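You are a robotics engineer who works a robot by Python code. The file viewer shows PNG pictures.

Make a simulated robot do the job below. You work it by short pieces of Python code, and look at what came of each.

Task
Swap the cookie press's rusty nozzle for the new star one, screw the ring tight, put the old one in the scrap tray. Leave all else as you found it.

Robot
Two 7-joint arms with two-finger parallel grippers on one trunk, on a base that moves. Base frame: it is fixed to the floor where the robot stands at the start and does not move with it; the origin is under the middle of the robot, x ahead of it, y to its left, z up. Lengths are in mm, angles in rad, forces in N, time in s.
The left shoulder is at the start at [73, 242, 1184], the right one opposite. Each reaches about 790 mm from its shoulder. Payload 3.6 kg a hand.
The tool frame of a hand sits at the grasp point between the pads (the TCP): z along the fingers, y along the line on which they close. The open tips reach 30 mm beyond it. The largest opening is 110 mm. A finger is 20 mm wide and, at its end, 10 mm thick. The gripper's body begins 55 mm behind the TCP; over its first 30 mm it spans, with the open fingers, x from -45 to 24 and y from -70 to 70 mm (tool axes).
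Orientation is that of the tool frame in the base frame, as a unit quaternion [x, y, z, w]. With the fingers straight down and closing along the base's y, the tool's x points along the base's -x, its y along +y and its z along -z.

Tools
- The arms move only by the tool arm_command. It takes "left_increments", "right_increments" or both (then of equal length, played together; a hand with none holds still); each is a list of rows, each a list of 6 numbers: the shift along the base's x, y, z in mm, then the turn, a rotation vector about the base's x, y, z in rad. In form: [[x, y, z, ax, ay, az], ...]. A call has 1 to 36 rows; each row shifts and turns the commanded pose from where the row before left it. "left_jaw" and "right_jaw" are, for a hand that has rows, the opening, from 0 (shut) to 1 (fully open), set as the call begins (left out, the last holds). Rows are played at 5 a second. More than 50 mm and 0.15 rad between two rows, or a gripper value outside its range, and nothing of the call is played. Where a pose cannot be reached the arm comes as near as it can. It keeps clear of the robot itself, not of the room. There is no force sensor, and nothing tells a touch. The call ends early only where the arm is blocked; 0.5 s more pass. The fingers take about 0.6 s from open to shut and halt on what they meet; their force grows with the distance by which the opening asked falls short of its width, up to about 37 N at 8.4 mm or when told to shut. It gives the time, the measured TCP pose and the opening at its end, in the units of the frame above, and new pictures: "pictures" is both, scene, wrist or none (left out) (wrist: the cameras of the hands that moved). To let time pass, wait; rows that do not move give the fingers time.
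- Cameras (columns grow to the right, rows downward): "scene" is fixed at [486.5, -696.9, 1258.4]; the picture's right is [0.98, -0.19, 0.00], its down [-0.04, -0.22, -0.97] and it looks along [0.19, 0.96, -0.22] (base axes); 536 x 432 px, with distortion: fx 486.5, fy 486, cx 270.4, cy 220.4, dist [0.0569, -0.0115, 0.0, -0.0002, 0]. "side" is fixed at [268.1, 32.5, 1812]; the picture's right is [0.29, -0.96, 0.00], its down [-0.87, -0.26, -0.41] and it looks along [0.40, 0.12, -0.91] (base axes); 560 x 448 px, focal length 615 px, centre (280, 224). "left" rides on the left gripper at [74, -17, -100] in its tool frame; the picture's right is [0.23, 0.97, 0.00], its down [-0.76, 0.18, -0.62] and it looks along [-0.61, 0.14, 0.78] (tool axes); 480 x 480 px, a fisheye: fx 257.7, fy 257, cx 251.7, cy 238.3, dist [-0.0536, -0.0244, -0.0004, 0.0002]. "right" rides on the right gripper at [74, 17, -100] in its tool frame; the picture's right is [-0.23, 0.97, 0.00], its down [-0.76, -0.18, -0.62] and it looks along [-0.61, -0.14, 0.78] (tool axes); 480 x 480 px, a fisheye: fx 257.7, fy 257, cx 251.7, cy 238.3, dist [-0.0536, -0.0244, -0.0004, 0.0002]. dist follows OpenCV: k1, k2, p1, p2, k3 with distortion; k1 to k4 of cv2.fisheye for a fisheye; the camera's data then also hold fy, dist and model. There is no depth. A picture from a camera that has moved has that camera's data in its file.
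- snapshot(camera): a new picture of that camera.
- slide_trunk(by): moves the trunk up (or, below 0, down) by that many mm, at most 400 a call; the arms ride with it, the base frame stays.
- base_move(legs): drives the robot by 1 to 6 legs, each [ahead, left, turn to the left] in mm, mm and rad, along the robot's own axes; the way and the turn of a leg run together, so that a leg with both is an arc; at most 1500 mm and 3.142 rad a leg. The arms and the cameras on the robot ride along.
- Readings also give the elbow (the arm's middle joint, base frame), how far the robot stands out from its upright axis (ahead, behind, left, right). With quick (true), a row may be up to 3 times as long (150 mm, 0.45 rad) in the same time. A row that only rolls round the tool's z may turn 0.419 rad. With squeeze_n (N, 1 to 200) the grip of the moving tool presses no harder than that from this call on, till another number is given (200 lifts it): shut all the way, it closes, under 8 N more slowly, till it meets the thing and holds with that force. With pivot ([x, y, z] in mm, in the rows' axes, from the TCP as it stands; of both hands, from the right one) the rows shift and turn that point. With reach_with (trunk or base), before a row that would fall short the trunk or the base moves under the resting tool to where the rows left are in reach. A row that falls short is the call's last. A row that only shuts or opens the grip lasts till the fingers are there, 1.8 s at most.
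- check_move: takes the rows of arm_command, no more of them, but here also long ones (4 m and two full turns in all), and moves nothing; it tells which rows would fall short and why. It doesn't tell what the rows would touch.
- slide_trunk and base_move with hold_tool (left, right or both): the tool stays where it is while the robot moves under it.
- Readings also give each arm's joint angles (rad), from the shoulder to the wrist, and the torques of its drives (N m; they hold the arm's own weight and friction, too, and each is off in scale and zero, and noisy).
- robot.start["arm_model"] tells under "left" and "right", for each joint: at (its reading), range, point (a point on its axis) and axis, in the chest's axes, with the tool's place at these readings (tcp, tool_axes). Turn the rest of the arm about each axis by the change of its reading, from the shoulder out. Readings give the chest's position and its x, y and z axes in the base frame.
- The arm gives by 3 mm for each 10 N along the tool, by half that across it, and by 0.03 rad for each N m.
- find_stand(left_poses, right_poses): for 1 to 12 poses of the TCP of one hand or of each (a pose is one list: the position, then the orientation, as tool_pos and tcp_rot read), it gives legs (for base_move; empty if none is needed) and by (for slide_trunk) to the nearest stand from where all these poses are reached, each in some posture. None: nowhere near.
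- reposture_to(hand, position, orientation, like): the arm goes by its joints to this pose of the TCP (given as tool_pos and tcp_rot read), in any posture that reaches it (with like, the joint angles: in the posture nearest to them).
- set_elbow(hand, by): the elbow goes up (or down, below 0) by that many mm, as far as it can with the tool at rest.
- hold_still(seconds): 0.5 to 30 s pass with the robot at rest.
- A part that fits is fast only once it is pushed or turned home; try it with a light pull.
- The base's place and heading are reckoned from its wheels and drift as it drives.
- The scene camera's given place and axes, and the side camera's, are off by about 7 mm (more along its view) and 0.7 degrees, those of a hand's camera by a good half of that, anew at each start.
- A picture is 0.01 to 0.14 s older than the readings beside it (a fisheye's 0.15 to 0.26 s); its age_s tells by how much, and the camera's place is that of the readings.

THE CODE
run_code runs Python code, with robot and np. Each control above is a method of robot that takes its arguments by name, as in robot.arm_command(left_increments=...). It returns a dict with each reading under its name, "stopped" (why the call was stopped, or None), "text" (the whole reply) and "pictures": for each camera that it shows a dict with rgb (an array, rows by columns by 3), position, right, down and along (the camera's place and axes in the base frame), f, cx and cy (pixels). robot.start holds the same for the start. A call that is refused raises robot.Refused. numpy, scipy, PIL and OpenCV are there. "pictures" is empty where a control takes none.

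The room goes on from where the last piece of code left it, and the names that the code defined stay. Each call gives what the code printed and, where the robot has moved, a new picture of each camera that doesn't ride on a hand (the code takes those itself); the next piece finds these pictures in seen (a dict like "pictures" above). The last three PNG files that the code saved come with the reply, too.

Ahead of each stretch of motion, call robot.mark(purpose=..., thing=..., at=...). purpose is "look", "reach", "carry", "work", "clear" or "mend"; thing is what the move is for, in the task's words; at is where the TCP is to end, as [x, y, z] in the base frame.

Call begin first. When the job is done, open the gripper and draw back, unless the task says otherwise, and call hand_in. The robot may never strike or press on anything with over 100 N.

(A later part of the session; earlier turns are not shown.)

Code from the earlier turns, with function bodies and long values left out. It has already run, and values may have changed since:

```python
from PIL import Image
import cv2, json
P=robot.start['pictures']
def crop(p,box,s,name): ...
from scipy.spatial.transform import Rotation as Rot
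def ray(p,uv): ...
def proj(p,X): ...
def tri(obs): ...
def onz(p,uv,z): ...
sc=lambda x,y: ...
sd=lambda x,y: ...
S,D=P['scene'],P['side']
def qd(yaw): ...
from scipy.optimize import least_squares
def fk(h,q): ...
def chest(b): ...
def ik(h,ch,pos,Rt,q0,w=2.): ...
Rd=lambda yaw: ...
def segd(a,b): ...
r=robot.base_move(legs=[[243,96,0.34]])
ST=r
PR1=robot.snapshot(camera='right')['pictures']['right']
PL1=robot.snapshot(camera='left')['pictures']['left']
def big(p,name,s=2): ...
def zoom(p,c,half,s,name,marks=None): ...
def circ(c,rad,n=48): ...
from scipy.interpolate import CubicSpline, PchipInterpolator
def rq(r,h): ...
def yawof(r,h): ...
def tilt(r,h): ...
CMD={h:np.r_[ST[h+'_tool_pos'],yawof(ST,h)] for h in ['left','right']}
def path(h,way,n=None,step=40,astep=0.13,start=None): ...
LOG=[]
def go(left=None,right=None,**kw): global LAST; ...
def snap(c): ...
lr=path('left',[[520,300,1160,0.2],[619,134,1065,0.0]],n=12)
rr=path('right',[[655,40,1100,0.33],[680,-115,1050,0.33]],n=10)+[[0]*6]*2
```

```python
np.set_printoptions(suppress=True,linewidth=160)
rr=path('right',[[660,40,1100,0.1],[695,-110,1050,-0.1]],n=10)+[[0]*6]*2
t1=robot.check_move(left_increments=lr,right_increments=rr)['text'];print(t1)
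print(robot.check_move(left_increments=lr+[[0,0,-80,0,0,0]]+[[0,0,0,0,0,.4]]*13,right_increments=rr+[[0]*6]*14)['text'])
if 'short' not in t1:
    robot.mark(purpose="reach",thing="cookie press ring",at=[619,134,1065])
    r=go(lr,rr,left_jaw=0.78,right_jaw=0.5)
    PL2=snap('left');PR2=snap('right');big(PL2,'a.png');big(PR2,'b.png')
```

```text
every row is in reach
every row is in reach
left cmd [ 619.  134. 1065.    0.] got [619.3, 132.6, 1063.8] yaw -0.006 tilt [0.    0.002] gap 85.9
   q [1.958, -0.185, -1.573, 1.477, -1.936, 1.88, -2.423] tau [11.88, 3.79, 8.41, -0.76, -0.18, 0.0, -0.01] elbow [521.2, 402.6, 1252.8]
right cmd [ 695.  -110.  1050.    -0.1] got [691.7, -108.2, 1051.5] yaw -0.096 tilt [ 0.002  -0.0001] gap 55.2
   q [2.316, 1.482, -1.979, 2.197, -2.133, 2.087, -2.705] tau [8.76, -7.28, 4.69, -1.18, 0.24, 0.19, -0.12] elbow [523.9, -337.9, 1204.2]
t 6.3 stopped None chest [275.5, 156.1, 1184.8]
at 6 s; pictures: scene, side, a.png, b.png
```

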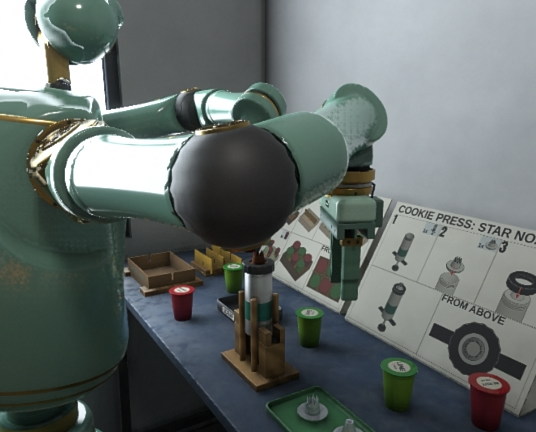

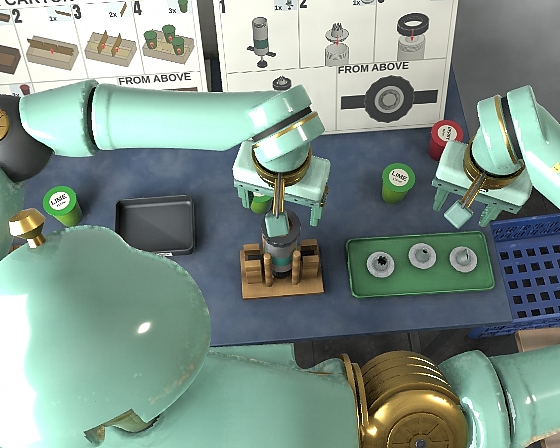

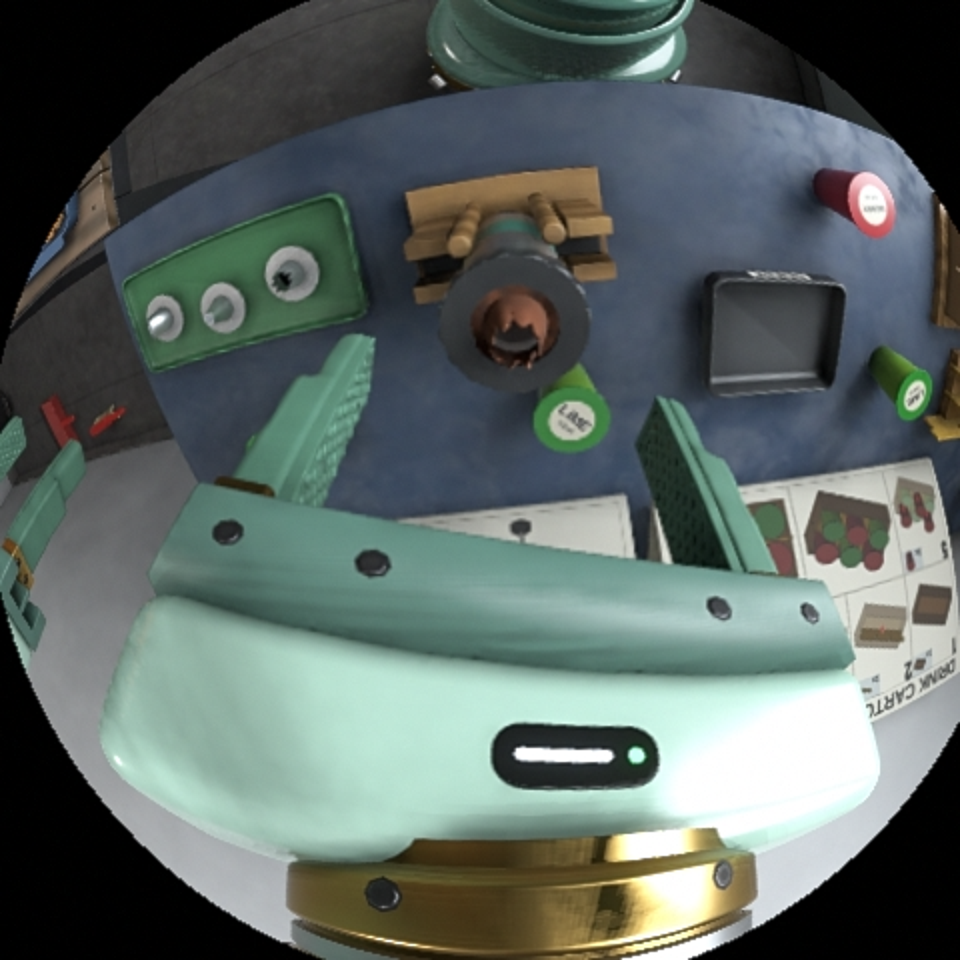

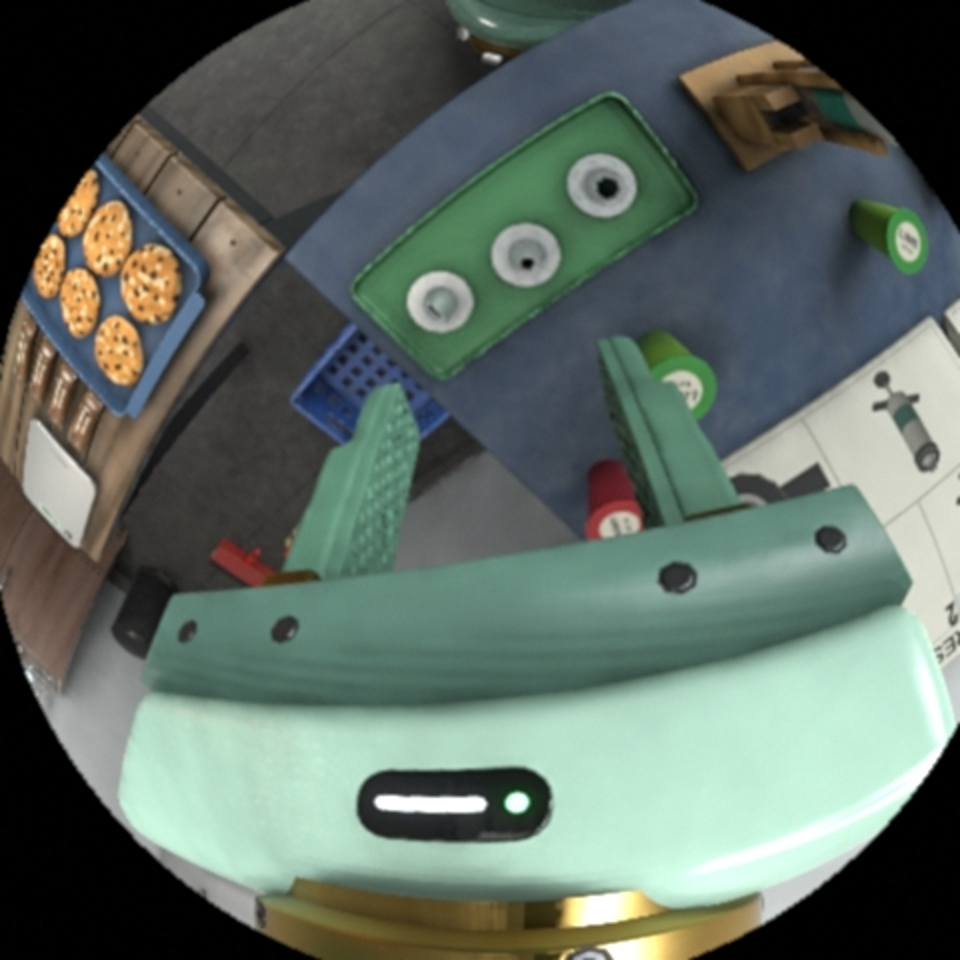

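```python
def toolcam(p,r,h):
    Rt=rq(r,h).as_matrix();t=np.array(r[h+'_tool_pos']);q=dict(p)
    q['position']=Rt.T@(np.array(p['position'])-t)
    for k in ['right','down','along']: q[k]=Rt.T@np.array(p[k])
    return q
r2=LAST
for p,r,h in [(PL1,ST,'left'),(PL2,r2,'left'),(P['left'],robot.start,'left'),(PR1,ST,'right'),(PR2,r2,'right'),(P['right'],robot.start,'right')]:
    q=toolcam(p,r,h);print(h,q['position'].round(2),q['right'].round(4),q['down'].round(4),q['along'].round(4))
def fingerpts(g):
    out=[]
    for s in (-1,1):
        for z in np.arange(30,-31,-5):
            for x in (-10,10): out.append([x,s*g/2,z])
        for x in (-10,10): out.append([x,s*(g/2+10),30])
    return np.array(out,float)
def zz(p,c,half,s,marks=None,gain=1,grid=True):
    x0,y0=int(c[0]-half),int(c[1]-half)
    im=np.array(Image.fromarray(p['rgb']).crop((x0,y0,x0+2*half,y0+2*half)).resize((2*half*s,2*half*s),Image.BICUBIC))
    if gain!=1: im=(255*(im/255.)**(1/gain)).astype(np.uint8)
    if grid:
        for u in range((x0//10+1)*10,x0+2*half,10):
            X=int((u-x0+.5)*s);cv2.line(im,(X,0),(X,6),(255,255,0),1);cv2.putText(im,str(u),(X-12,18),0,.38,(255,255,0),1)
        for v in range((y0//10+1)*10,y0+2*half,10):
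            Y=int((v-y0+.5)*s);cv2.line(im,(0,Y),(6,Y),(255,255,0),1);cv2.putText(im,str(v),(8,Y+4),0,.38,(255,255,0),1)
    if marks is not None:
        for m in marks:
            if np.all(np.isfinite(m)): cv2.circle(im,(int(round((m[0]-x0+.5)*s-.5)),int(round((m[1]-y0+.5)*s-.5))),2,(255,0,0),-1)
    return im
def sv(ims,name,cols=2):
    while len(ims)%cols: ims=ims+[np.zeros_like(ims[0])]
    Image.fromarray(np.vstack([np.hstack(ims[i:i+cols]) for i in range(0,len(ims),cols)])).save(name)
m=proj(toolcam(PL2,r2,'left'),fingerpts(86));m2=proj(toolcam(PR2,r2,'right'),fingerpts(55))
sv([zz(PL2,(165,205),50,6,m),zz(PL2,(345,235),50,6,m),zz(PR2,(190,235),50,6,m2),zz(PR2,(320,210),50,6,m2)],'a.png')
sv([zz(PL2,(257,160),50,10,gain=1.5)],'b.png',1)
```

```text
left [  74.69  -17.13 -100.1 ] [0.2262 0.9742 0.0021] [-0.764   0.1787 -0.62  ] [-0.6044  0.1385  0.7846]
left [  74.2   -16.74 -100.63] [0.229  0.9734 0.0018] [-0.7598  0.18   -0.6248] [-0.6086  0.1416  0.7808]
left [ 73.44 -17.75 -99.87] [ 0.2275  0.9738 -0.0014] [-0.7599  0.1765 -0.6257] [-0.609   0.1433  0.7801]
right [ 73.41  18.04 -99.11] [-0.2269  0.9739 -0.0007] [-0.7636 -0.1784 -0.6206] [-0.6045 -0.1402  0.7841]
right [ 73.83  17.59 -99.15] [-0.2282  0.9736  0.0028] [-0.7613 -0.1766 -0.624 ] [-0.607  -0.1445  0.7814]
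right [ 74.06  16.55 -98.1 ] [-0.2297  0.9732 -0.0007] [-0.7588 -0.1796 -0.626 ] [-0.6094 -0.1433  0.7798]
at 6 s; pictures: a.png, b.png
```

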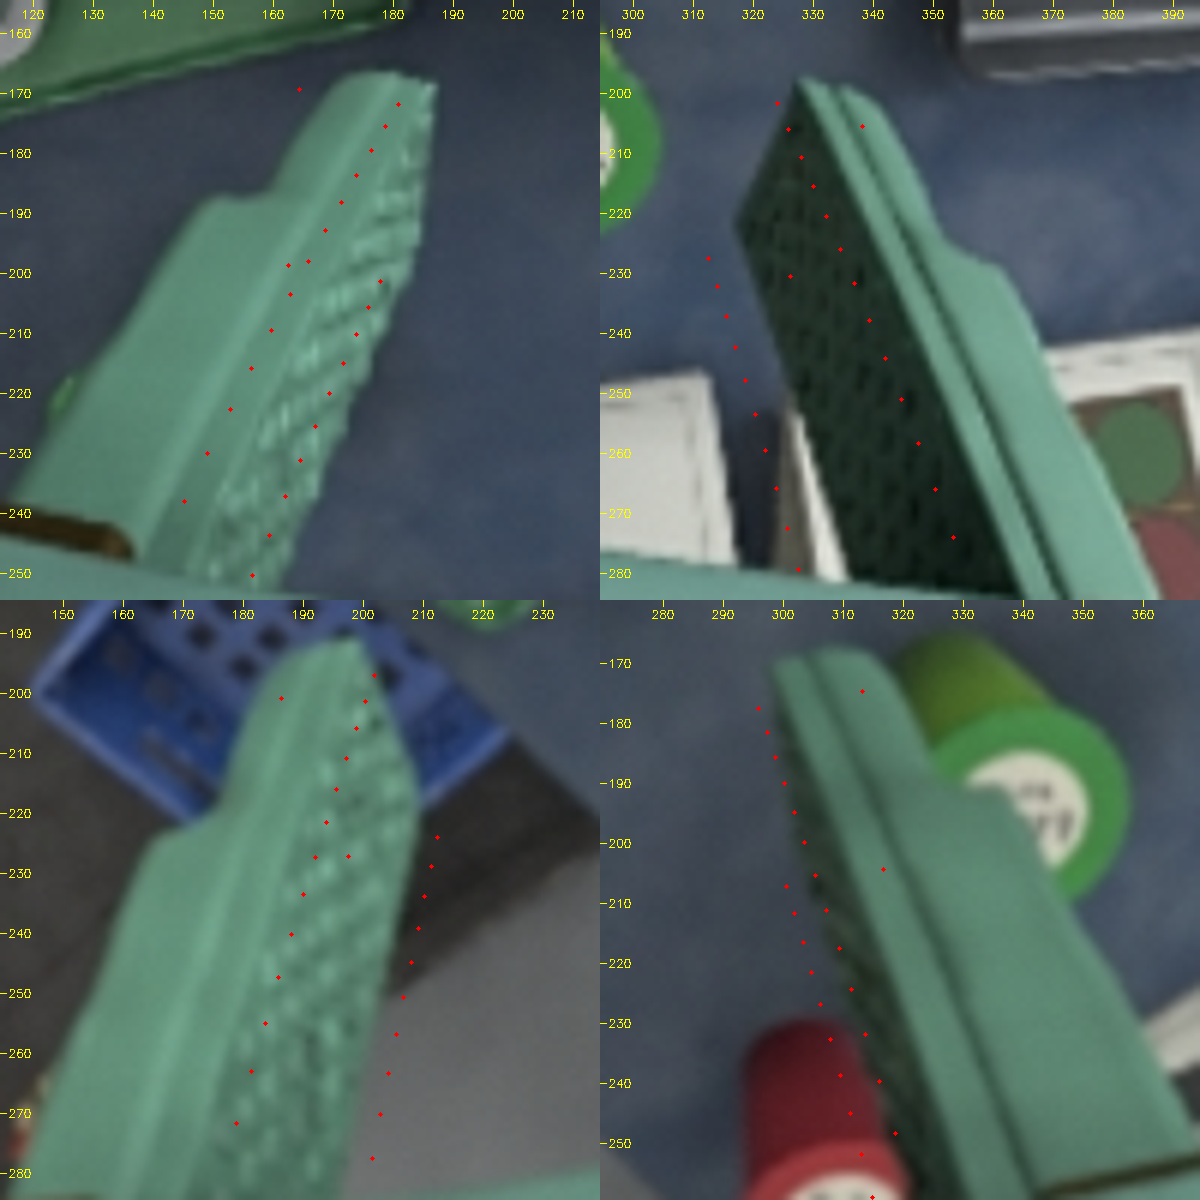

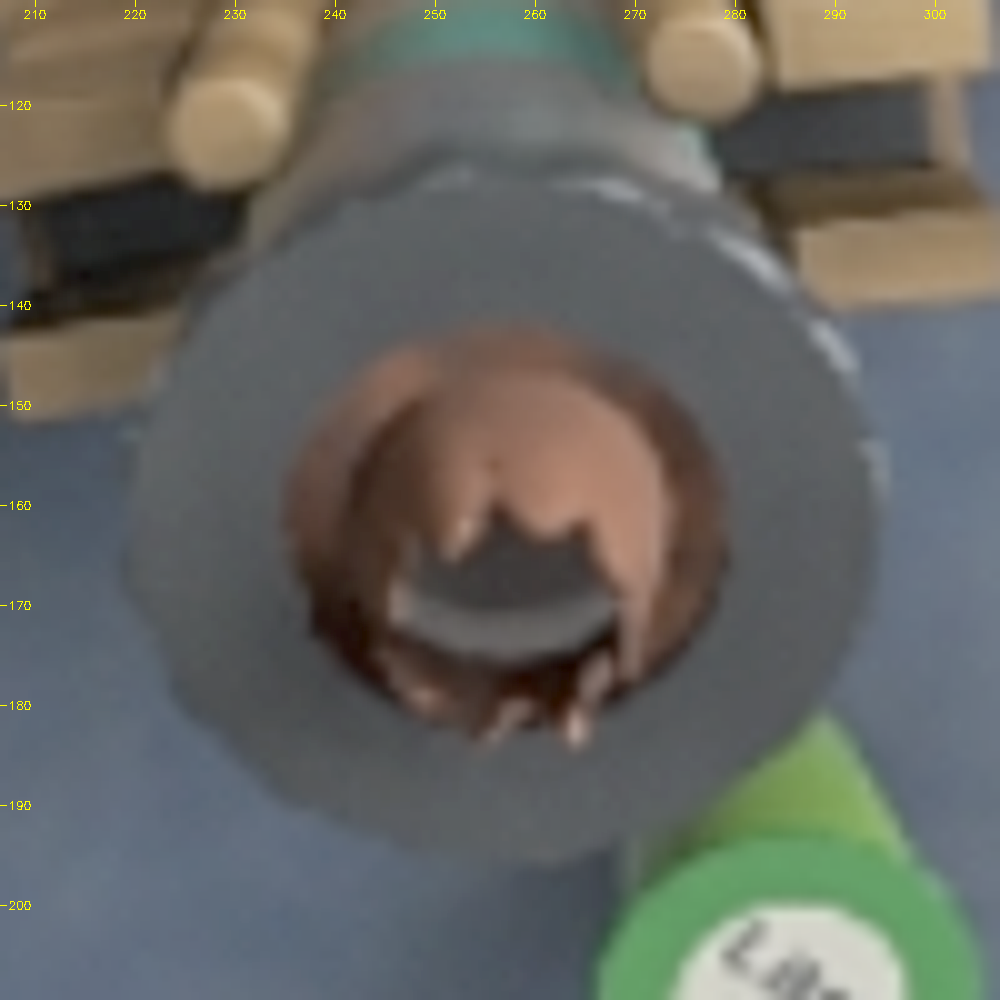

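```python
from scipy.ndimage import map_coordinates, gaussian_filter
sn=robot.snapshot(camera='left');print([k for k in sn.keys()]);print(sn.get('left_tool_pos'),sn['pictures']['left']['position'],PL2['position'])
IM={'S':S,'D':D,'L0':P['left'],'R0':P['right'],'L1':PL1,'R1':PR1,'L2':PL2,'R2':PR2}
def edges(p,c,rad,chan,sign,w=3.,n=40,thr=6,ang=None):
    """edge points of a level circle; chan weights rgb; sign=+1 if brighter inside"""
    g=p['rgb'].astype(float)@np.array(chan,float)
    A=proj(p,circ(c,rad,n));B=proj(p,circ(c,rad+.5,n));out=[]
    T=np.roll(A,-1,0)-np.roll(A,1,0);N=np.stack([T[:,1],-T[:,0]],1);N/=np.linalg.norm(N,axis=1)[:,None];N*=np.sign(((B-A)*N).sum(1))[:,None]
    t=np.arange(-w,w+.01,.1)
    for i,(a,nn) in enumerate(zip(A,N)):
        if ang is not None and not ang(i*2*np.pi/n): continue
        X=a+t[:,None]*nn
        v=map_coordinates(g,[X[:,1]-nn[1]*.7,X[:,0]-nn[0]*.7],order=3,mode='nearest')-map_coordinates(g,[X[:,1]+nn[1]*.7,X[:,0]+nn[0]*.7],order=3,mode='nearest')
        v=v*sign if sign else np.abs(v);k=v.argmax()
        if 0<k<len(t)-1 and v[k]>thr: out.append(X[k])
    return np.array(out).reshape(-1,2)
def rays(p,uv):
    K=np.array([[p['f'],0,p['cx']],[0,p.get('fy',p['f']),p['cy']],[0,0,1.]]);pt=np.array(uv,float).reshape(-1,1,2);m=p.get('model')
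    if m=='fisheye': xy=cv2.fisheye.undistortPoints(pt,K,np.array(p['dist'],float))[:,0]
    elif m=='radial': xy=cv2.undistortPoints(pt,K,np.array(p['dist'],float))[:,0]
    else: xy=(pt[:,0]-[p['cx'],p['cy']])/p['f']
    d=np.c_[xy,np.ones(len(xy))];return d/np.linalg.norm(d,axis=1)[:,None]
def Rc(p):
    M=np.array([p['right'],p['down'],p['along']],float).T;U,_,V=np.linalg.svd(M);return U@V
def onzs(p,uv,z):
    d=rays(p,uv)@Rc(p).T;o=np.array(p['position']);return o+d*((z-o[2])/d[:,2:])
def fitcirc(p,uv,z,r0=None):
    X=onzs(p,uv,z)[:,:2];c=X.mean(0)
    s=least_squares(lambda v:np.linalg.norm(X-v[:2],axis=1)-(v[2] if r0 is None else r0),np.r_[c,np.linalg.norm(X-c,axis=1).mean()],loss='soft_l1',f_scale=.4)
    return np.r_[s.x[:2],z],(s.x[2] if r0 is None else r0),np.abs(s.fun).mean()
# name: z, radius, channel, sign, {image: centre px}
FE={'lime1':(840,16.5,[.3,-.3,1],1,{'S':sc(385,427),'D':sd(157,71),'L1':(114.5,182),'R1':(244.5,178.5),'L2':(285.5,209.5)}),
 'berry':(842,16.5,[0,.5,.5],1,{'D':(108.2,295.5),'L0':(325.5,206),'R0':(468.5,138.5),'L1':(237,115.5),'R1':(378,53.5),'L2':(436,102)}),
 'lime2':(840,16.5,[.3,-.3,1],1,{'S':sc(698,617),'D':sd(714,25),'R1':(121,216),'L1':(46,177)}),
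 'lime3':(840,16.5,[.3,-.3,1],1,{'D':(58.5,200),'L1':(264.5,204.5),'R1':(430.5,149.5),'L2':(457.5,198)}),
 'star':(782,24.5,[.5,-.4,.5],1,{'S':sc(394,775),'D':sd(642,378),'R0':(295.5,231.5),'L1':(65.5,122),'R1':(120.5,135),'L2':(146,136.5),'R2':(301,92.5)}),
 'round':(782,24.5,[.5,-.4,.5],1,{'D':sd(810,344),'R0':(267.5,250),'L1':(48.5,128),'R1':(95.5,154.5),'L2':(111.5,153.5),'R2':(263,127.5)}),
 'leaf':(782,24.5,[.5,-.4,.5],1,{'D':sd(973,357),'R0':(238.5,260),'R1':(73,163),'L2':(82.5,159),'R2':(220,150.5)}),
 'hole':(978,16.8,[1,-.5,-.5],1,{'D':sd(244,226),'R1':(173,126.5),'L2':(257,162.5)})}
OBS=[];ims=[]
for f,(z,rad,ch,sg,d) in FE.items():
    for k,uv in d.items():
        p=IM[k];c=onz(p,uv,z);rr_=rad
        for it in range(3):
            e=edges(p,c,rr_,ch,sg,w=3 if it==0 else 1.5,thr=4 if f=='hole' else 8)
            c,rr_,er=fitcirc(p,e,z)
        print(f,k,c.round(1),round(rr_,1),round(er,2),len(e));OBS.append((f,k,e));ims.append(zz(p,uv,25,3,e,grid=False))
sv(ims,'a.png',7)
```

```text
['stopped', 'text', 'taken', 'pictures']
None [ 545.   116.1 1164.4] [ 545.   116.1 1164.4]
lime1 S [750.9 230.3 840. ] 18.1 0.53 40
lime1 D [748.2 217.4 840. ] 17.7 0.2 40
lime1 L1 [735.2 212.1 840. ] 17.4 0.25 40
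lime1 R1 [734.5 209.1 840. ] 18.1 0.17 40
lime1 L2 [734.  211.4 840. ] 17.6 0.22 40
berry D [483.8 393.4 842. ] 17.7 0.21 40
berry L0 [468.7 388.2 842. ] 17.6 0.31 40
berry R0 [467.3 390.1 842. ] 18.6 0.36 40
berry L1 [475.7 388.1 842. ] 17.4 0.13 40
berry R1 [471.7 388.2 842. ] 18.0 0.2 40
berry L2 [473.9 388.4 842. ] 17.6 0.11 40
lime2 S [838.   -9.5 840. ] 18.0 0.31 40
lime2 D [840.6 -16.1 840. ] 17.7 0.18 40
lime2 R1 [826.2 -26.2 840. ] 18.1 0.19 40
lime2 L1 [825.  -17.8 840. ] 17.5 0.38 40
lime3 D [620.9 547.  840. ] 17.8 0.22 40
lime3 L1 [611.  538.2 840. ] 17.4 0.3 40
lime3 R1 [608.6 540.8 840. ] 18.2 0.22 40
lime3 L2 [609.7 540.5 840. ] 17.7 0.27 40
star S [687.5 -18.1 782. ] 24.9 0.22 35
star D [692.  -25.8 782. ] 24.5 0.17 40
star R0 [674.  -31.2 782. ] 25.2 0.51 36
star L1 [679.3 -27.4 782. ] 24.3 0.59 39
star R1 [676.8 -34.9 782. ] 25.2 0.21 40
star L2 [676.7 -29.5 782. ] 24.4 0.2 40
star R2 [671.7 -29.5 782. ] 24.9 0.11 40
round D [729.8 -93.9 782. ] 24.6 0.23 40
round R0 [ 712.5 -100.   782. ] 25.1 0.69 40
round L1 [716.4 -94.6 782. ] 24.4 0.67 37
round R1 [ 714.4 -103.6  782. ] 25.1 0.34 40
round L2 [713.8 -97.1 782. ] 24.4 0.18 40
round R2 [709.2 -98.4 782. ] 24.9 0.12 40
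leaf D [ 744.8 -165.5  782. ] 24.6 0.17 40
leaf R0 [ 726.8 -171.6  782. ] 25.3 0.76 38
leaf R1 [ 729.2 -175.8  782. ] 25.2 0.51 40
leaf L2 [ 728.3 -168.   782. ] 24.6 0.5 39
leaf R2 [ 723.7 -170.7  782. ] 25.1 0.15 40
hole D [628.7 139.1 978. ] 15.5 0.73 38
hole R1 [616.2 132.5 978. ] 17.2 0.36 34
hole L2 [616.5 136.7 978. ] 17.0 0.22 37
at 6 s; pictures: a.png
```

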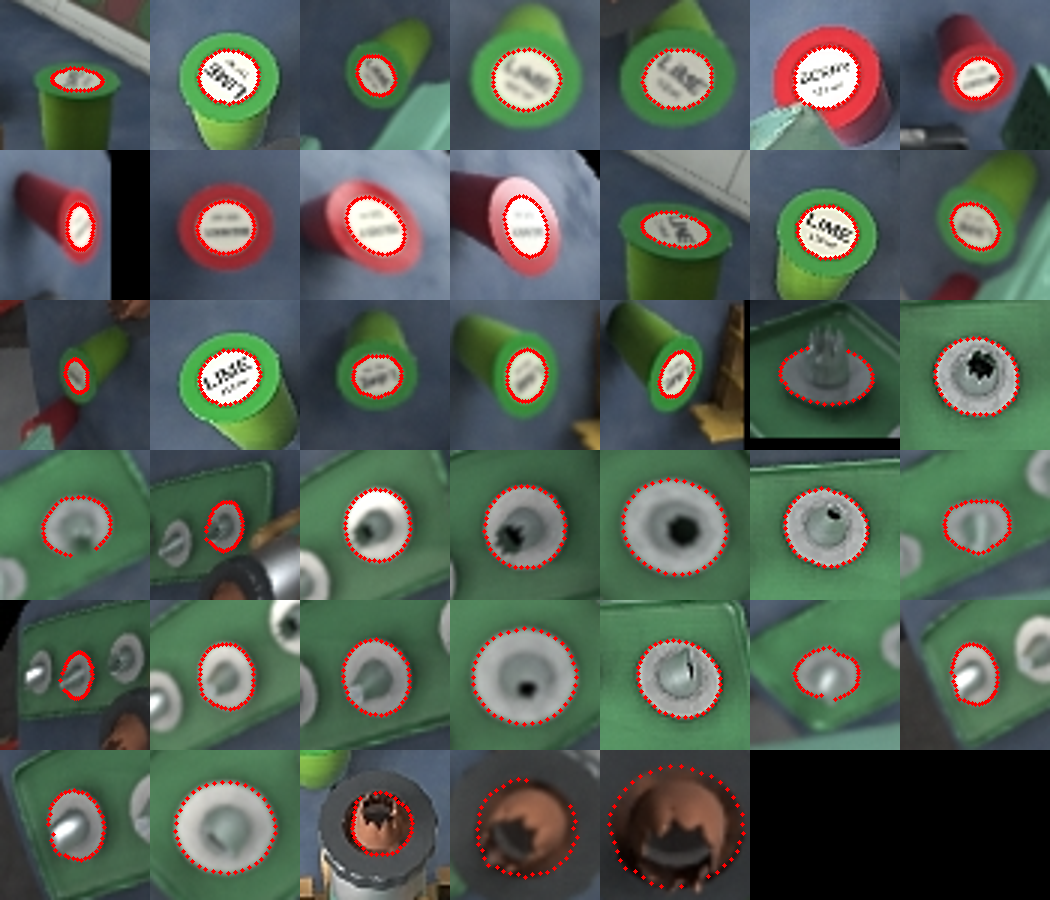

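```python
sv([zz(PL1,(160,182),25,8),zz(PL1,(345,217),25,8),zz(PR1,(160,217),25,8),zz(PR1,(350,178),25,8),
    zz(PL2,(180,182),25,8),zz(PL2,(328,212),25,8),zz(PR2,(200,207),25,8),zz(PR2,(305,185),25,8),zz(P['left'],(160,182),25,8),zz(P['left'],(345,217),25,8),zz(P['right'],(160,217),25,8),zz(P['right'],(350,178),25,8)],'a.png',4)
SCR={'L':[(114,266),(186,281.5),(359.5,303.7),(405,306)],'R':[(93.5,315.5),(142.5,314.5),(338.5,288.5),(415,269.7)]}
ims=[]
for k,p in (('L',PL2),('R',PR2)):
    for uv in SCR[k]: ims.append(zz(p,uv,14,10,[uv],gain=1.5))
sv(ims,'b.png',4)
```

```text
at 6 s; pictures: a.png, b.png
```

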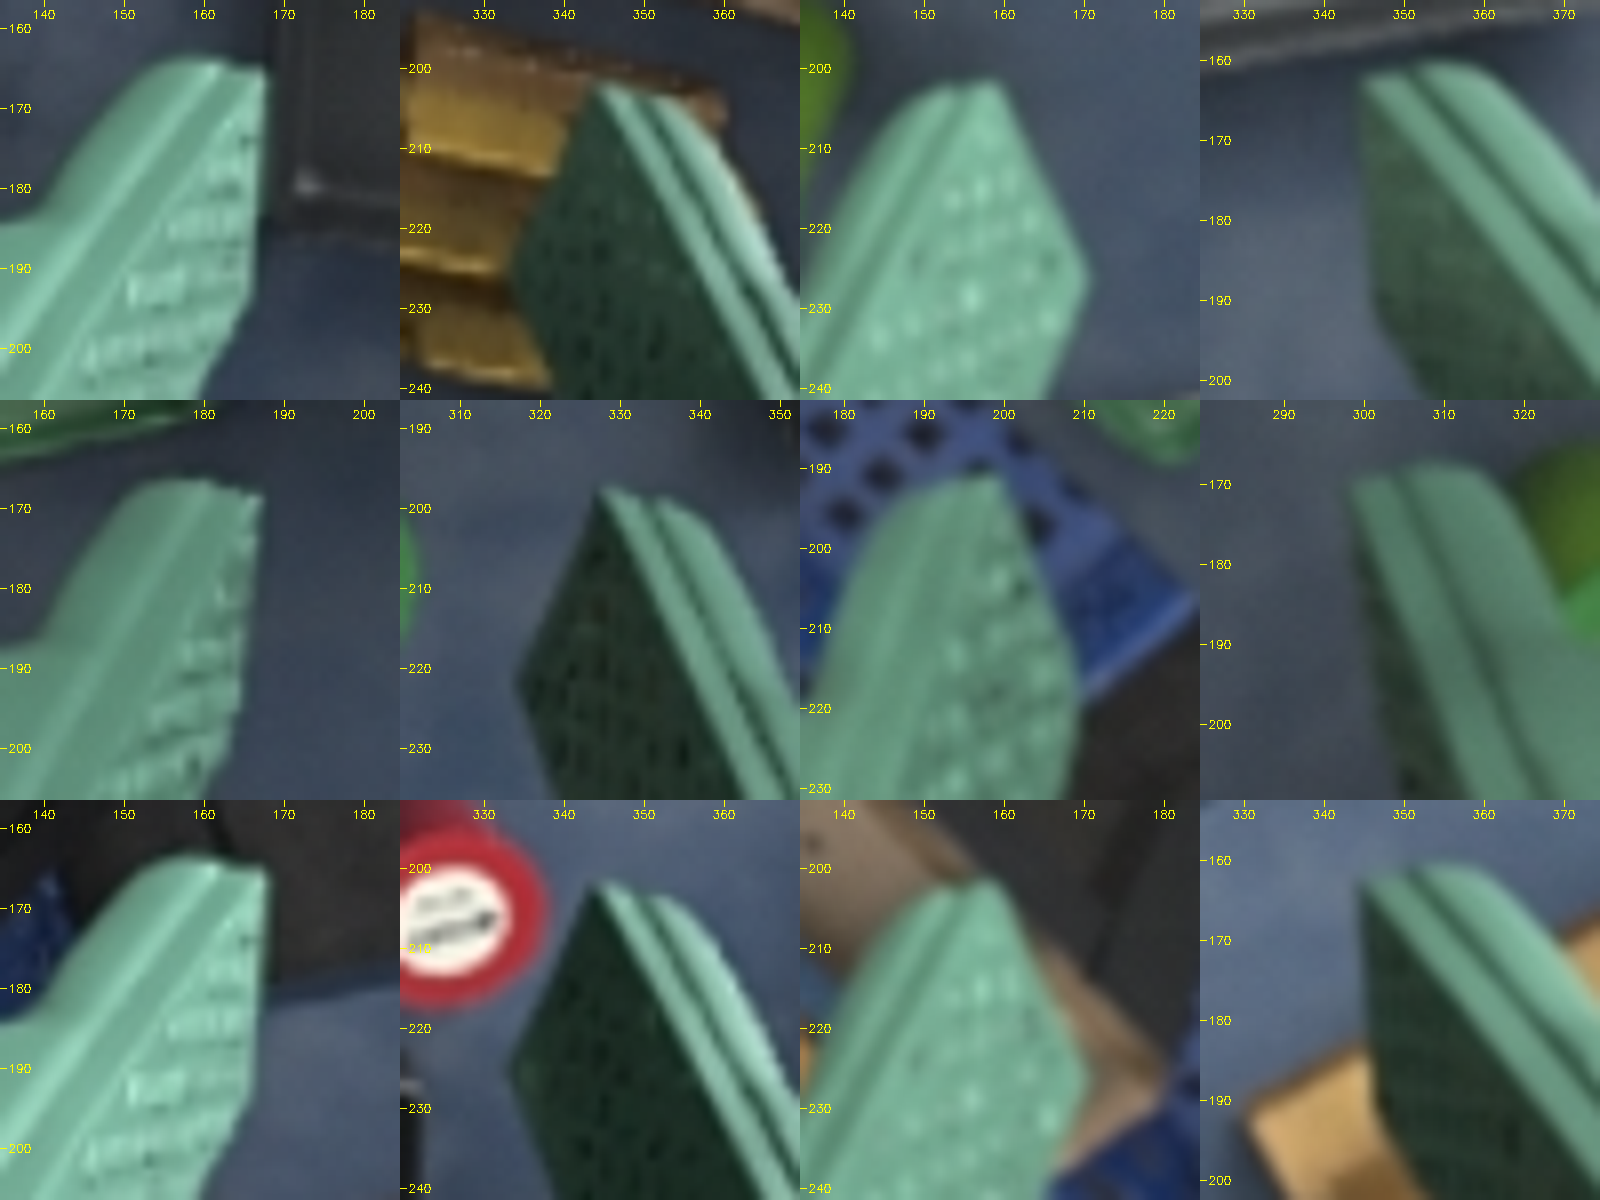

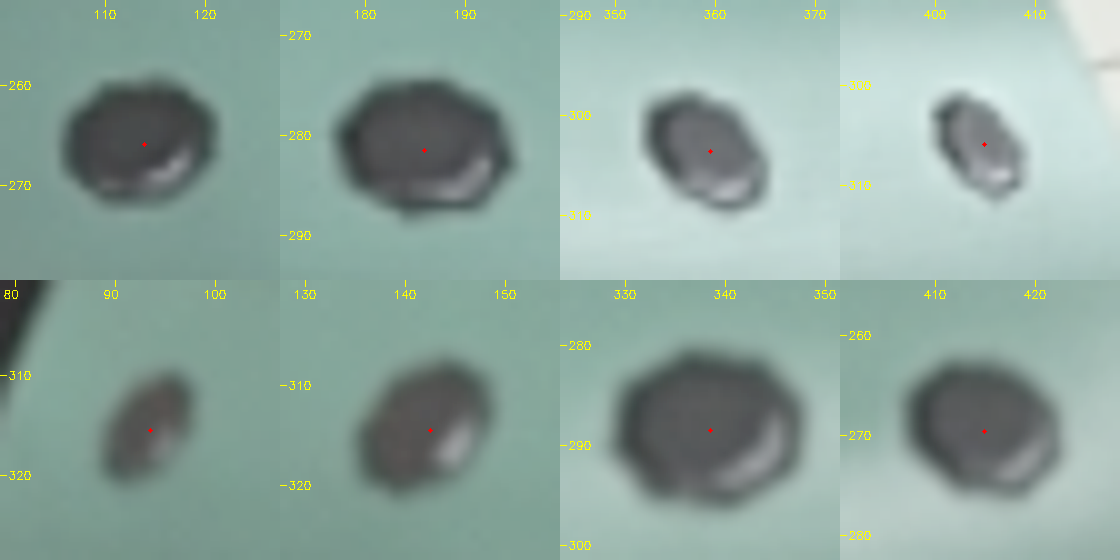

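```python
def nomM(h):
    s=1 if h=='left' else -1
    al=np.array([-0.6072,0.1422*s,0.7817]);al/=np.linalg.norm(al);ri=np.array([0.1422*s,0.6072,0]);ri/=np.linalg.norm(ri)
    return np.array([74,-17.2*s,-99.8]),np.array([ri,np.cross(al,ri),al]).T
def toolpose(p,r,h):
    t,M=nomM(h);R1=Rc(p)@M.T;R2=rq(r,h).as_matrix();Rm=Rot.from_matrix([R1,R2]).mean().as_matrix()
    return (np.array(p['position'])-Rm@t+np.array(r[h+'_tool_pos']))/2,Rm
TP={'L0':toolpose(IM['L0'],robot.start,'left'),'R0':toolpose(IM['R0'],robot.start,'right'),'L1':toolpose(PL1,ST,'left'),'R1':toolpose(PR1,ST,'right'),'L2':toolpose(PL2,r2,'left'),'R2':toolpose(PR2,r2,'right')}
SCR={'L':[(113.5,265.7),(185.9,281.2),(359.1,303.6),(404.4,306.0)],'R':[(93.2,315.3),(142.0,314.1),(338.2,288.4),(414.7,269.3)]}
PAD=[('L',110,-1,1,(168.0,165.3)),('L',110,-1,-1,(166.2,193.5)),('L',110,1,1,(344.0,201.3)),('L',110,1,-1,(332.9,225.2)),
('R',110,-1,1,(159.3,201.3)),('R',110,-1,-1,(171.1,226.3)),('R',110,1,1,(344.5,162.0)),('R',110,1,-1,(346.3,191.9)),
('L',85.8,-1,1,(187.5,168.4)),('L',85.8,1,1,(327.6,197.1)),('L',85.8,1,-1,(316.7,221.9)),
('R',55,-1,1,(199.5,190.5)),('R',55,-1,-1,(210.1,217.8)),('R',55,1,1,(298.3,169.3))]
rod=lambda v:cv2.Rodrigues(np.array(v,float))[0]
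HN={'L':'left','R':'right'}
OB=[o for o in OBS if not (o[0]=='hole' and o[1]=='D')]
PTS=[]   # (name,image,uv)
def BA(verbose=True):
    global SOL
    names={};x0=[];sig=[]
    def add(n,v,s):
        names[n]=slice(len(x0),len(x0)+len(v));x0.extend(v);sig.extend(np.broadcast_to(s,len(v)))
    for k in 'SD': add(k,[0]*6,[6,6,6,.01,.01,.01])
    for k in 'LR': add('m'+k,[0]*6,[3,3,3,.006,.006,.006])
    for k in TP: add(k,[0]*6,[.6,.6,.6,.0015,.0015,.0015])
    add('drift',[0,0,0],[6,6,.008])
    add('pad',[10,30,0],[.7,.5,.5]);add('scr',[24,-60,30,55],20)
    for f in sorted(set(o[0] for o in OB)):
        o=[o for o in OB if o[0]==f][-1];c,rad,_=fitcirc(IM[o[1]],o[2],FE[f][0]);add(f,list(c)+[rad],100)
    for f in sorted(set(o[0] for o in PTS)):
        add(f,list(tri([(IM[k],uv) for g,k,uv in PTS if g==f])[0]),100)
    x0=np.array(x0,float);sig=np.array(sig,float)
    DR=[rays(IM[k],e) for f,k,e in OB];DP=[rays(IM[k],[uv])[0] for f,k,uv in PTS]
    dpad=[rays(IM[a[0]+'1'],[a[4]])[0] for a in PAD];dscr={k:rays(IM[k+'1'],SCR[k]) for k in 'LR'}
    def cams(x):
        g=lambda n:x[names[n]];C={};Mn={}
        for k in 'LR':
            t,M=nomM(HN[k]);Mn[k]=(t+g('m'+k)[:3],rod(g('m'+k)[3:])@M)
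        for k in 'SD': C[k]=(np.array(IM[k]['position'])+g(k)[:3],rod(g(k)[3:])@Rc(IM[k]))
        for k,(t,Rm) in TP.items():
            t=t+g(k)[:3];Rm=rod(g(k)[3:])@Rm;C[k]=(t+Rm@Mn[k[0]][0],Rm@Mn[k[0]][1])
        Rz=rod([0,0,g('drift')[2]]);c0=np.array([224,134,0])
        for k in ['S','D','L0','R0']: C[k]=(Rz@(C[k][0]-c0)+c0+np.r_[g('drift')[:2],0],Rz@C[k][1])
        return C,Mn
    def ang(cam,d,X):
        v=cam[1].T@(X-cam[0]);return (v/np.linalg.norm(v)-d)
    def res(x):
        g=lambda n:x[names[n]];C,Mn=cams(x);out=[(x-x0)/sig]
        for (f,k,e),d in zip(OB,DR):
            o,Rm=C[k];D_=d@Rm.T;v=g(f);s=(v[2]-o[2])/D_[:,2];X=o+D_*s[:,None];u=X[:,:2]-v[:2];n=np.linalg.norm(u,axis=1);u=u/n[:,None]
            gr=np.sqrt(1+((u*D_[:,:2]).sum(1)/D_[:,2])**2)
            out.append((n-v[3])/gr/s*IM[k]['f']/1.2)
        for (f,k,uv),d in zip(PTS,DP): out.append(ang(C[k],d,g(f))*IM[k]['f']/.7)
        w,tz,dg=g('pad')
        for a,d in zip(PAD,dpad): out.append(ang(Mn[a[0]],d,np.array([a[3]*w,a[2]*(a[1]/2+dg),tz]))*257/.6)
        sx,sz,y1,y2=g('scr')
        for k in 'LR':
            for y,d in zip([-y2,-y1,y1,y2],dscr[k]): out.append(ang(Mn[k],d,np.array([sx,y,sz]))*257/.5)
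        out.append(np.array([g('lime1')[2]-g(n)[2] for n in ['lime2','lime3','berry']]+[g('star')[2]-g(n)[2] for n in ['round','leaf']])/.3)
        return np.concatenate(out)
    s=least_squares(res,x0,x_scale=np.minimum(sig,3),loss='soft_l1',f_scale=1.5)
    sd_=np.sqrt(np.diag(np.linalg.inv(s.jac.T@s.jac)))
    C,Mn=cams(s.x);SOL={'C':C,'M':Mn,**{n:s.x[sl] for n,sl in names.items()}}
    if verbose:
        for n,sl in names.items(): print(n,s.x[sl].round(3),'+-',sd_[sl].round(3))
        print('cost',s.cost,len(s.fun),'grip',np.abs(s.fun[-5-24-3*len(PAD):-5]).max())
def withcam(p,cam):
    q=dict(p);q['position']=cam[0];q['right'],q['down'],q['along']=cam[1].T;return q
BA()
```

```text
S [-2.649  0.633  0.235 -0.004  0.001  0.014] +- [4.214 3.223 4.22  0.003 0.006 0.004]
D [-2.572 -1.523 -1.302 -0.002  0.012 -0.008] +- [4.824 3.819 2.501 0.003 0.005 0.003]
mL [-0.635 -2.115 -6.785  0.001 -0.     0.008] +- [0.676 0.292 1.148 0.001 0.002 0.002]
mR [-5.026 -1.078  0.123 -0.002  0.002  0.004] +- [0.646 0.26  1.112 0.001 0.003 0.002]
L0 [ 0.12   0.098  0.109  0.    -0.    -0.   ] +- [0.58  0.574 0.594 0.001 0.001 0.001]
R0 [-0.019 -0.058  0.052 -0.     0.     0.   ] +- [0.57  0.571 0.529 0.001 0.001 0.001]
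L1 [-0.579 -0.209  0.088 -0.001  0.001 -0.003] +- [0.68  0.569 0.557 0.001 0.002 0.002]
R1 [-1.196 -0.611  0.119 -0.     0.001 -0.002] +- [0.675 0.574 0.454 0.001 0.002 0.002]
L2 [ 0.788  0.677 -0.608  0.    -0.001  0.001] +- [0.605 0.575 0.511 0.001 0.001 0.001]
R2 [ 0.72   0.14   0.149  0.    -0.001  0.   ] +- [0.701 0.55  0.572 0.001 0.002 0.001]
drift [ 5.997  3.185 -0.004] +- [1.201 1.367 0.003]
pad [ 9.821 30.104  0.742] +- [0.136 0.498 0.385]
scr [ 22.928 -64.089  25.138  45.79 ] +- [0.525 0.944 0.299 0.531]
berry [477.485 385.968 848.407  17.624] +- [1.046 0.838 1.707 0.163]
hole [617.515 134.139 985.251  16.816] +- [0.981 0.528 2.017 0.183]
leaf [ 726.383 -169.139  790.65    24.432] +- [1.353 0.998 1.841 0.198]
lime1 [734.374 207.72  848.374  17.505] +- [1.307 0.627 1.706 0.178]
lime2 [822.166 -22.828 848.331  17.5  ] +- [1.482 0.85  1.71  0.236]
lime3 [613.375 534.042 848.398  17.551] +- [1.313 1.224 1.72  0.223]
round [712.578 -98.494 790.68   24.371] +- [1.3   0.814 1.835 0.18 ]
star [676.149 -31.006 790.653  24.35 ] +- [1.2   0.677 1.82  0.161]
cost 45.31845541145253 1708 grip 0.9883794775562759
at 6 s; pictures: none, as the robot has not moved
```

```python
print(TP['L2'][0]+SOL['L2'][:3],TP['R2'][0]+SOL['R2'][:3],TP['L1'][0]+SOL['L1'][:3],TP['R1'][0]+SOL['R1'][:3])
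cc=lambda k:withcam(IM[k],SOL['C'][k])
print('posts',tri([(cc('L2'),(229,122)),(cc('D'),sd(189,343)),(cc('S'),(210+186/6-.4,240+306/6-.4))]),tri([(cc('L2'),(276.5,116)),(cc('D'),sd(189,343)),(cc('S'),(210+186/6-.4,240+306/6-.4))]))
robot.mark(purpose="reach",thing="cookie press ring",at=[617.5,134,992])
r3=go(path('left',[[617.2,134.6,992.5,0.003]],n=5))
def reg(k,r,h):
    p=snap(h);IM[k]=p;TP[k]=toolpose(p,r,h);return p
def hc(k):
    t,Rm=TP[k];m=SOL['M'][k[0]];return withcam(IM[k],(t+Rm@m[0],Rm@m[1]))
def tc(k): return withcam(IM[k],SOL['M'][k[0]])
PL3=reg('L3',r3,'left');print(TP['L3'][0])
c=SOL['hole'][:3]
sv([zz(PL3,(252,222),90,6,np.vstack([proj(hc('L3'),circ(c,16.8)),proj(hc('L3'),circ(c,28.7)),proj(hc('L3'),circ(c-[0,0,14],28.7))]),gain=1.3)],'a.png',1)
```

```text
[ 620.0320264   133.4858621  1063.63711342] [ 692.51112827 -107.94587708 1051.33020872] [ 450.03684156  405.16955616 1217.3497453 ] [ 630.54679517  210.20961584 1118.70014158]
posts (array([588.2, 125.1, 941.7]), [22.6, 21.4, 6.0]) (array([586.7, 147.1, 929.1]), [0.3, 0.3, 0.4])
left cmd [617.2 134.6 992.5   0. ] got [615.3, 134.4, 991.9] yaw -0.006 tilt [0.    0.002] gap 85.9
   q [1.796, -0.18, -1.653, 1.527, -2.046, 1.784, -2.335] tau [11.6, 1.87, 8.23, -0.2, -0.11, -0.01, 0.02] elbow [527.6, 409.6, 1207.7]
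t 7.8 stopped None chest [276.4, 154.0, 1187.1]
[615.30923112 134.42849765 991.96469339]
at 8 s; pictures: scene, side, a.png
```

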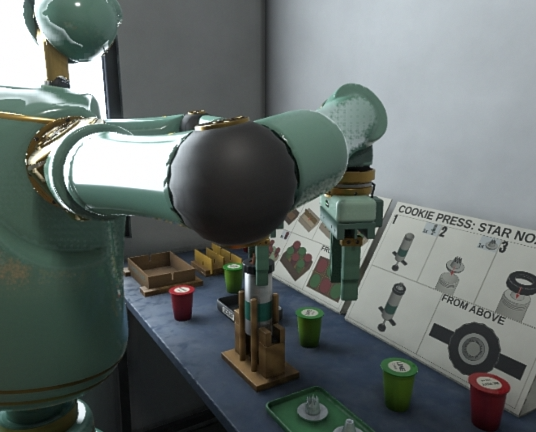

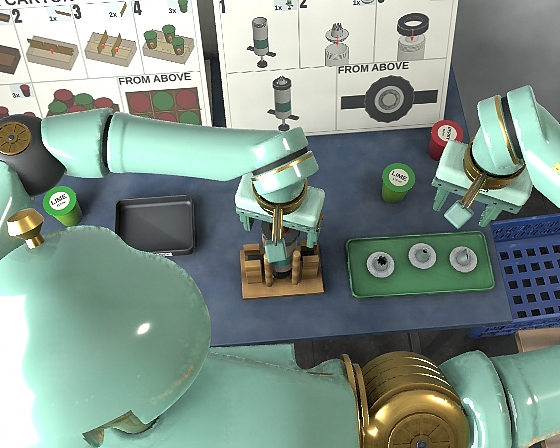

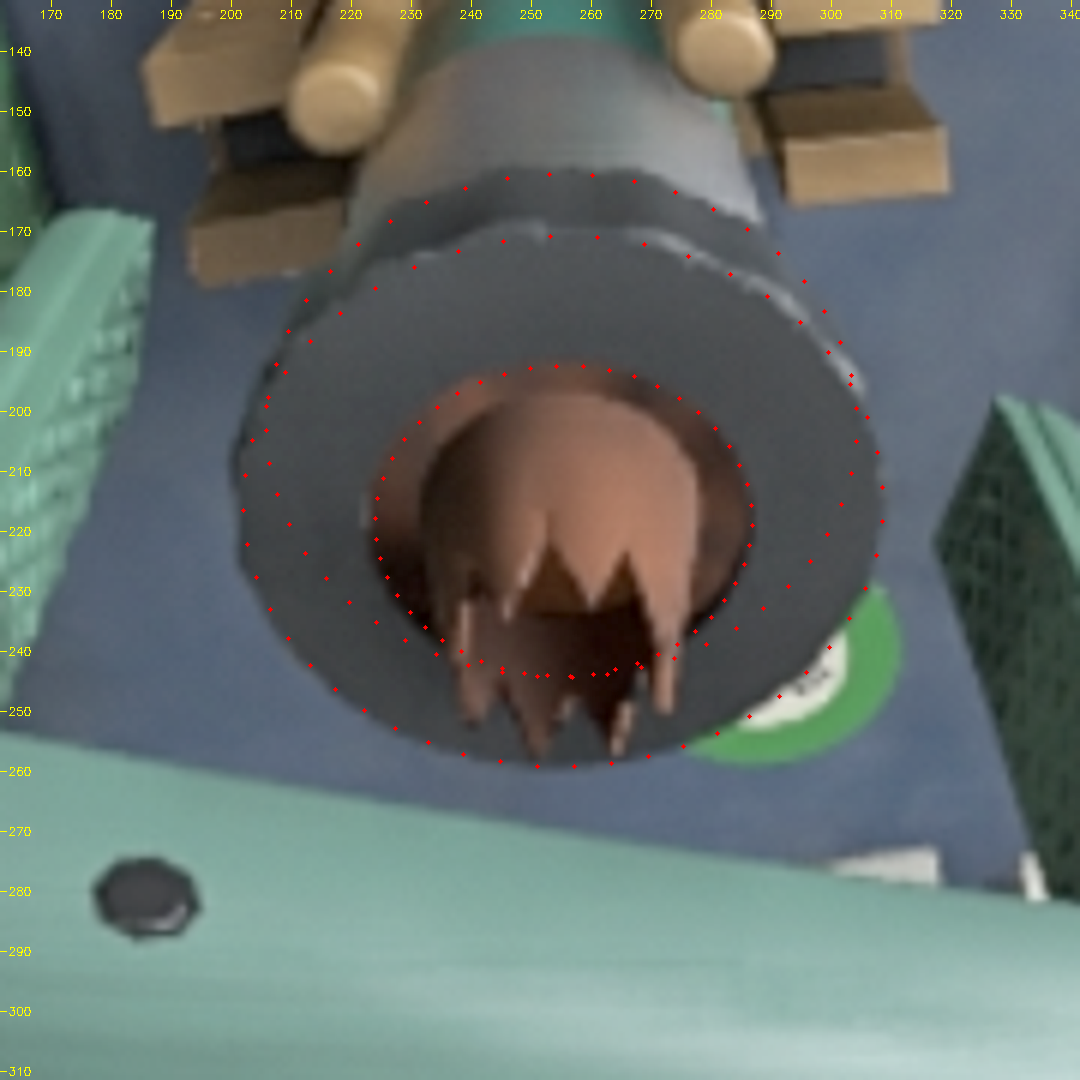

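```python
def addobs(k,fs,show=True):
    global OB
    ims=[];OB=[o for o in OB if not(o[1]==k and o[0] in fs)]
    for f in fs:
        p=hc(k);c=SOL[f][:3];rad=SOL[f][3];z=c[2]
        for it in range(3):
            e=edges(p,c,rad,FE[f][2],FE[f][3],w=3 if it==0 else 1.5,thr=4 if f.startswith('hole') else 8,ang=ANG.get((f,k)))
            c,rad,er=fitcirc(p,e,z)
        print(f,k,(c-SOL[f][:3]).round(1),round(rad,1),round(er,2),len(e));OB.append((f,k,e));ims.append(zz(p,proj(p,c)[0],40,4,e,grid=False))
    return ims
ANG={('hole','L3'):lambda a:0.9<a<2*np.pi-0.9}
ims=addobs('L3',['hole','star','round','berry','lime3'])
sv(ims,'a.png',3);BA()
t,Rm=TP['L3'];print('TCP',t+SOL['L3'][:3],'ring in tool',(rod(SOL['L3'][3:])@Rm).T@(SOL['hole'][:3]-t-SOL['L3'][:3]))
```

```text
hole L3 [-0.3 -0.6  0. ] 16.9 0.18 29
star L3 [-1.8 -0.2  0. ] 24.1 0.2 40
round L3 [-2.1  0.1  0. ] 24.0 0.3 38
berry L3 [-0.5 -0.2  0. ] 17.7 0.17 40
lime3 L3 [ 0.1 -1.1  0. ] 17.4 0.31 35
S [-2.897  0.191  0.033 -0.004  0.     0.013] +- [4.22  3.181 4.209 0.003 0.006 0.004]
D [-2.658 -1.513 -1.337 -0.002  0.012 -0.009] +- [4.81  3.798 2.489 0.003 0.005 0.003]
mL [-0.682 -2.084 -6.587  0.001 -0.001  0.007] +- [0.653 0.279 1.14  0.001 0.002 0.002]
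mR [-5.11  -1.106  0.281 -0.002  0.002  0.004] +- [0.623 0.252 1.103 0.001 0.002 0.002]
L0 [ 0.093  0.098  0.096  0.    -0.    -0.   ] +- [0.577 0.573 0.592 0.001 0.001 0.001]
R0 [ 0.007 -0.054  0.023 -0.     0.     0.   ] +- [0.57  0.57  0.522 0.001 0.001 0.001]
L1 [-0.755 -0.229  0.048 -0.001  0.002 -0.004] +- [0.739 0.566 0.555 0.001 0.002 0.002]
R1 [-1.227 -0.848  0.082  0.     0.001 -0.002] +- [0.626 0.57  0.422 0.001 0.002 0.002]
L2 [ 0.696  0.507 -0.728  0.     0.     0.   ] +- [0.474 0.44  0.454 0.001 0.001 0.001]
R2 [ 0.531 -0.012  0.095 -0.    -0.001  0.   ] +- [0.604 0.526 0.564 0.001 0.002 0.001]
L3 [ 0.258  0.421  0.243 -0.    -0.002  0.001] +- [0.462 0.43  0.456 0.001 0.002 0.001]
drift [ 5.558  3.128 -0.004] +- [1.172 1.326 0.003]
pad [ 9.809 30.097  0.682] +- [0.136 0.497 0.382]
scr [ 22.969 -64.014  25.08   45.682] +- [0.501 0.932 0.291 0.518]
berry [477.418 386.078 847.956  17.645] +- [0.935 0.783 1.584 0.148]
hole [617.4   133.964 985.457  16.801] +- [0.861 0.427 1.61  0.143]
leaf [ 726.258 -169.495  790.063   24.45 ] +- [1.212 0.935 1.733 0.196]
lime1 [734.429 207.566 847.893  17.514] +- [1.158 0.585 1.584 0.177]
lime2 [822.114 -23.156 847.845  17.509] +- [1.336 0.794 1.592 0.236]
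lime3 [613.579 534.17  847.887  17.532] +- [1.18  1.152 1.597 0.208]
round [712.433 -98.779 790.081  24.354] +- [1.153 0.758 1.724 0.165]
star [675.987 -31.236 790.065  24.336] +- [1.054 0.613 1.71  0.146]
cost 52.4042950333011 1896 grip 1.1100601408929254
TCP [615.56771175 134.84932796 992.20799171] ring in tool [-1.82523516 -0.88137392  6.75396432]
at 8 s; pictures: a.png
```

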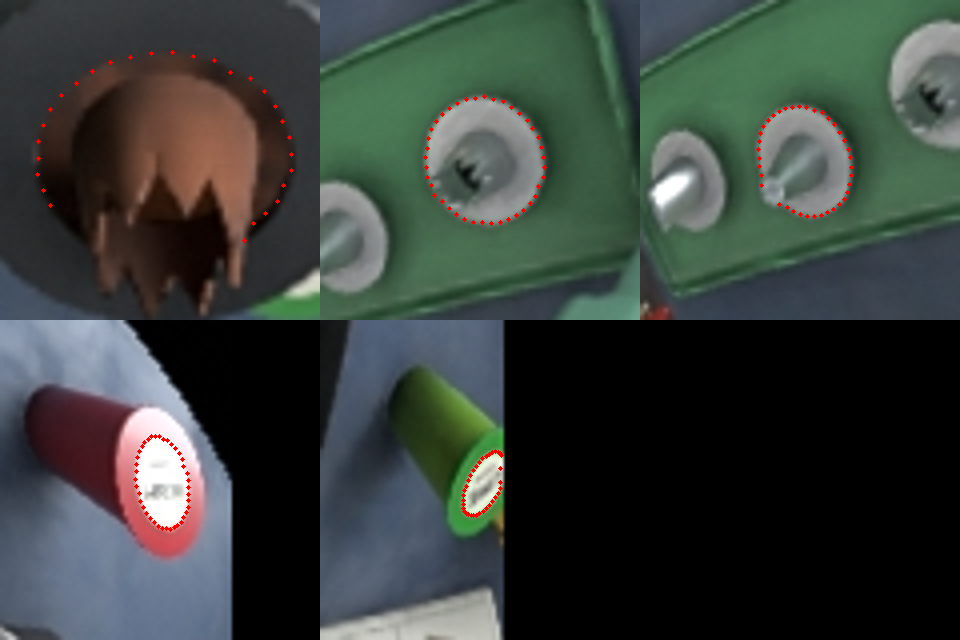

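```python
robot.mark(purpose="reach",thing="cookie press ring",at=[617.4,134,992])
r4=go([[1.8,-0.8,0,0,0,0],[0]*6,[0]*6,[0]*6],left_jaw=0)
PL4=reg('L4',r4,'left');print(TP['L4'][0])
def ringtool(k,z=6.75,c=(0,0),ang=None,rad=16.8):
    p=tc(k);c=np.array([c[0],c[1],z])
    for it in range(3):
        e=edges(p,c,rad,[1,-.5,-.5],1,w=4 if it==0 else 1.5,thr=3,ang=ang or (lambda a:abs(a-np.pi)>0.9))
        c,rad,er=fitcirc(p,e,z)
    return c.round(2),round(rad,2),round(er,2),len(e)
print(ringtool('L3'),ringtool('L4'))
sv([zz(PL4,(252,212),110,5,gain=1.3)],'a.png',1)
```

```text
left cmd [619.  133.8 992.5   0. ] got [616.9, 134.0, 991.6] yaw 0.002 tilt [0.004 0.002] gap 56.9
   q [1.798, -0.183, -1.653, 1.515, -2.044, 1.784, -2.335] tau [12.49, 1.4, 8.75, -0.38, 0.09, 0.17, -0.09] elbow [527.4, 407.0, 1206.7]
t 9.2 stopped None chest [276.6, 154.0, 1187.1]
[617.72702511 133.41479598 991.91050709]
(array([-1.97, -0.9 ,  6.75]), np.float64(16.87), np.float64(0.19), 29) (array([-0.74,  0.28,  6.75]), np.float64(17.11), np.float64(0.16), 27)
at 9 s; pictures: scene, side, a.png
```

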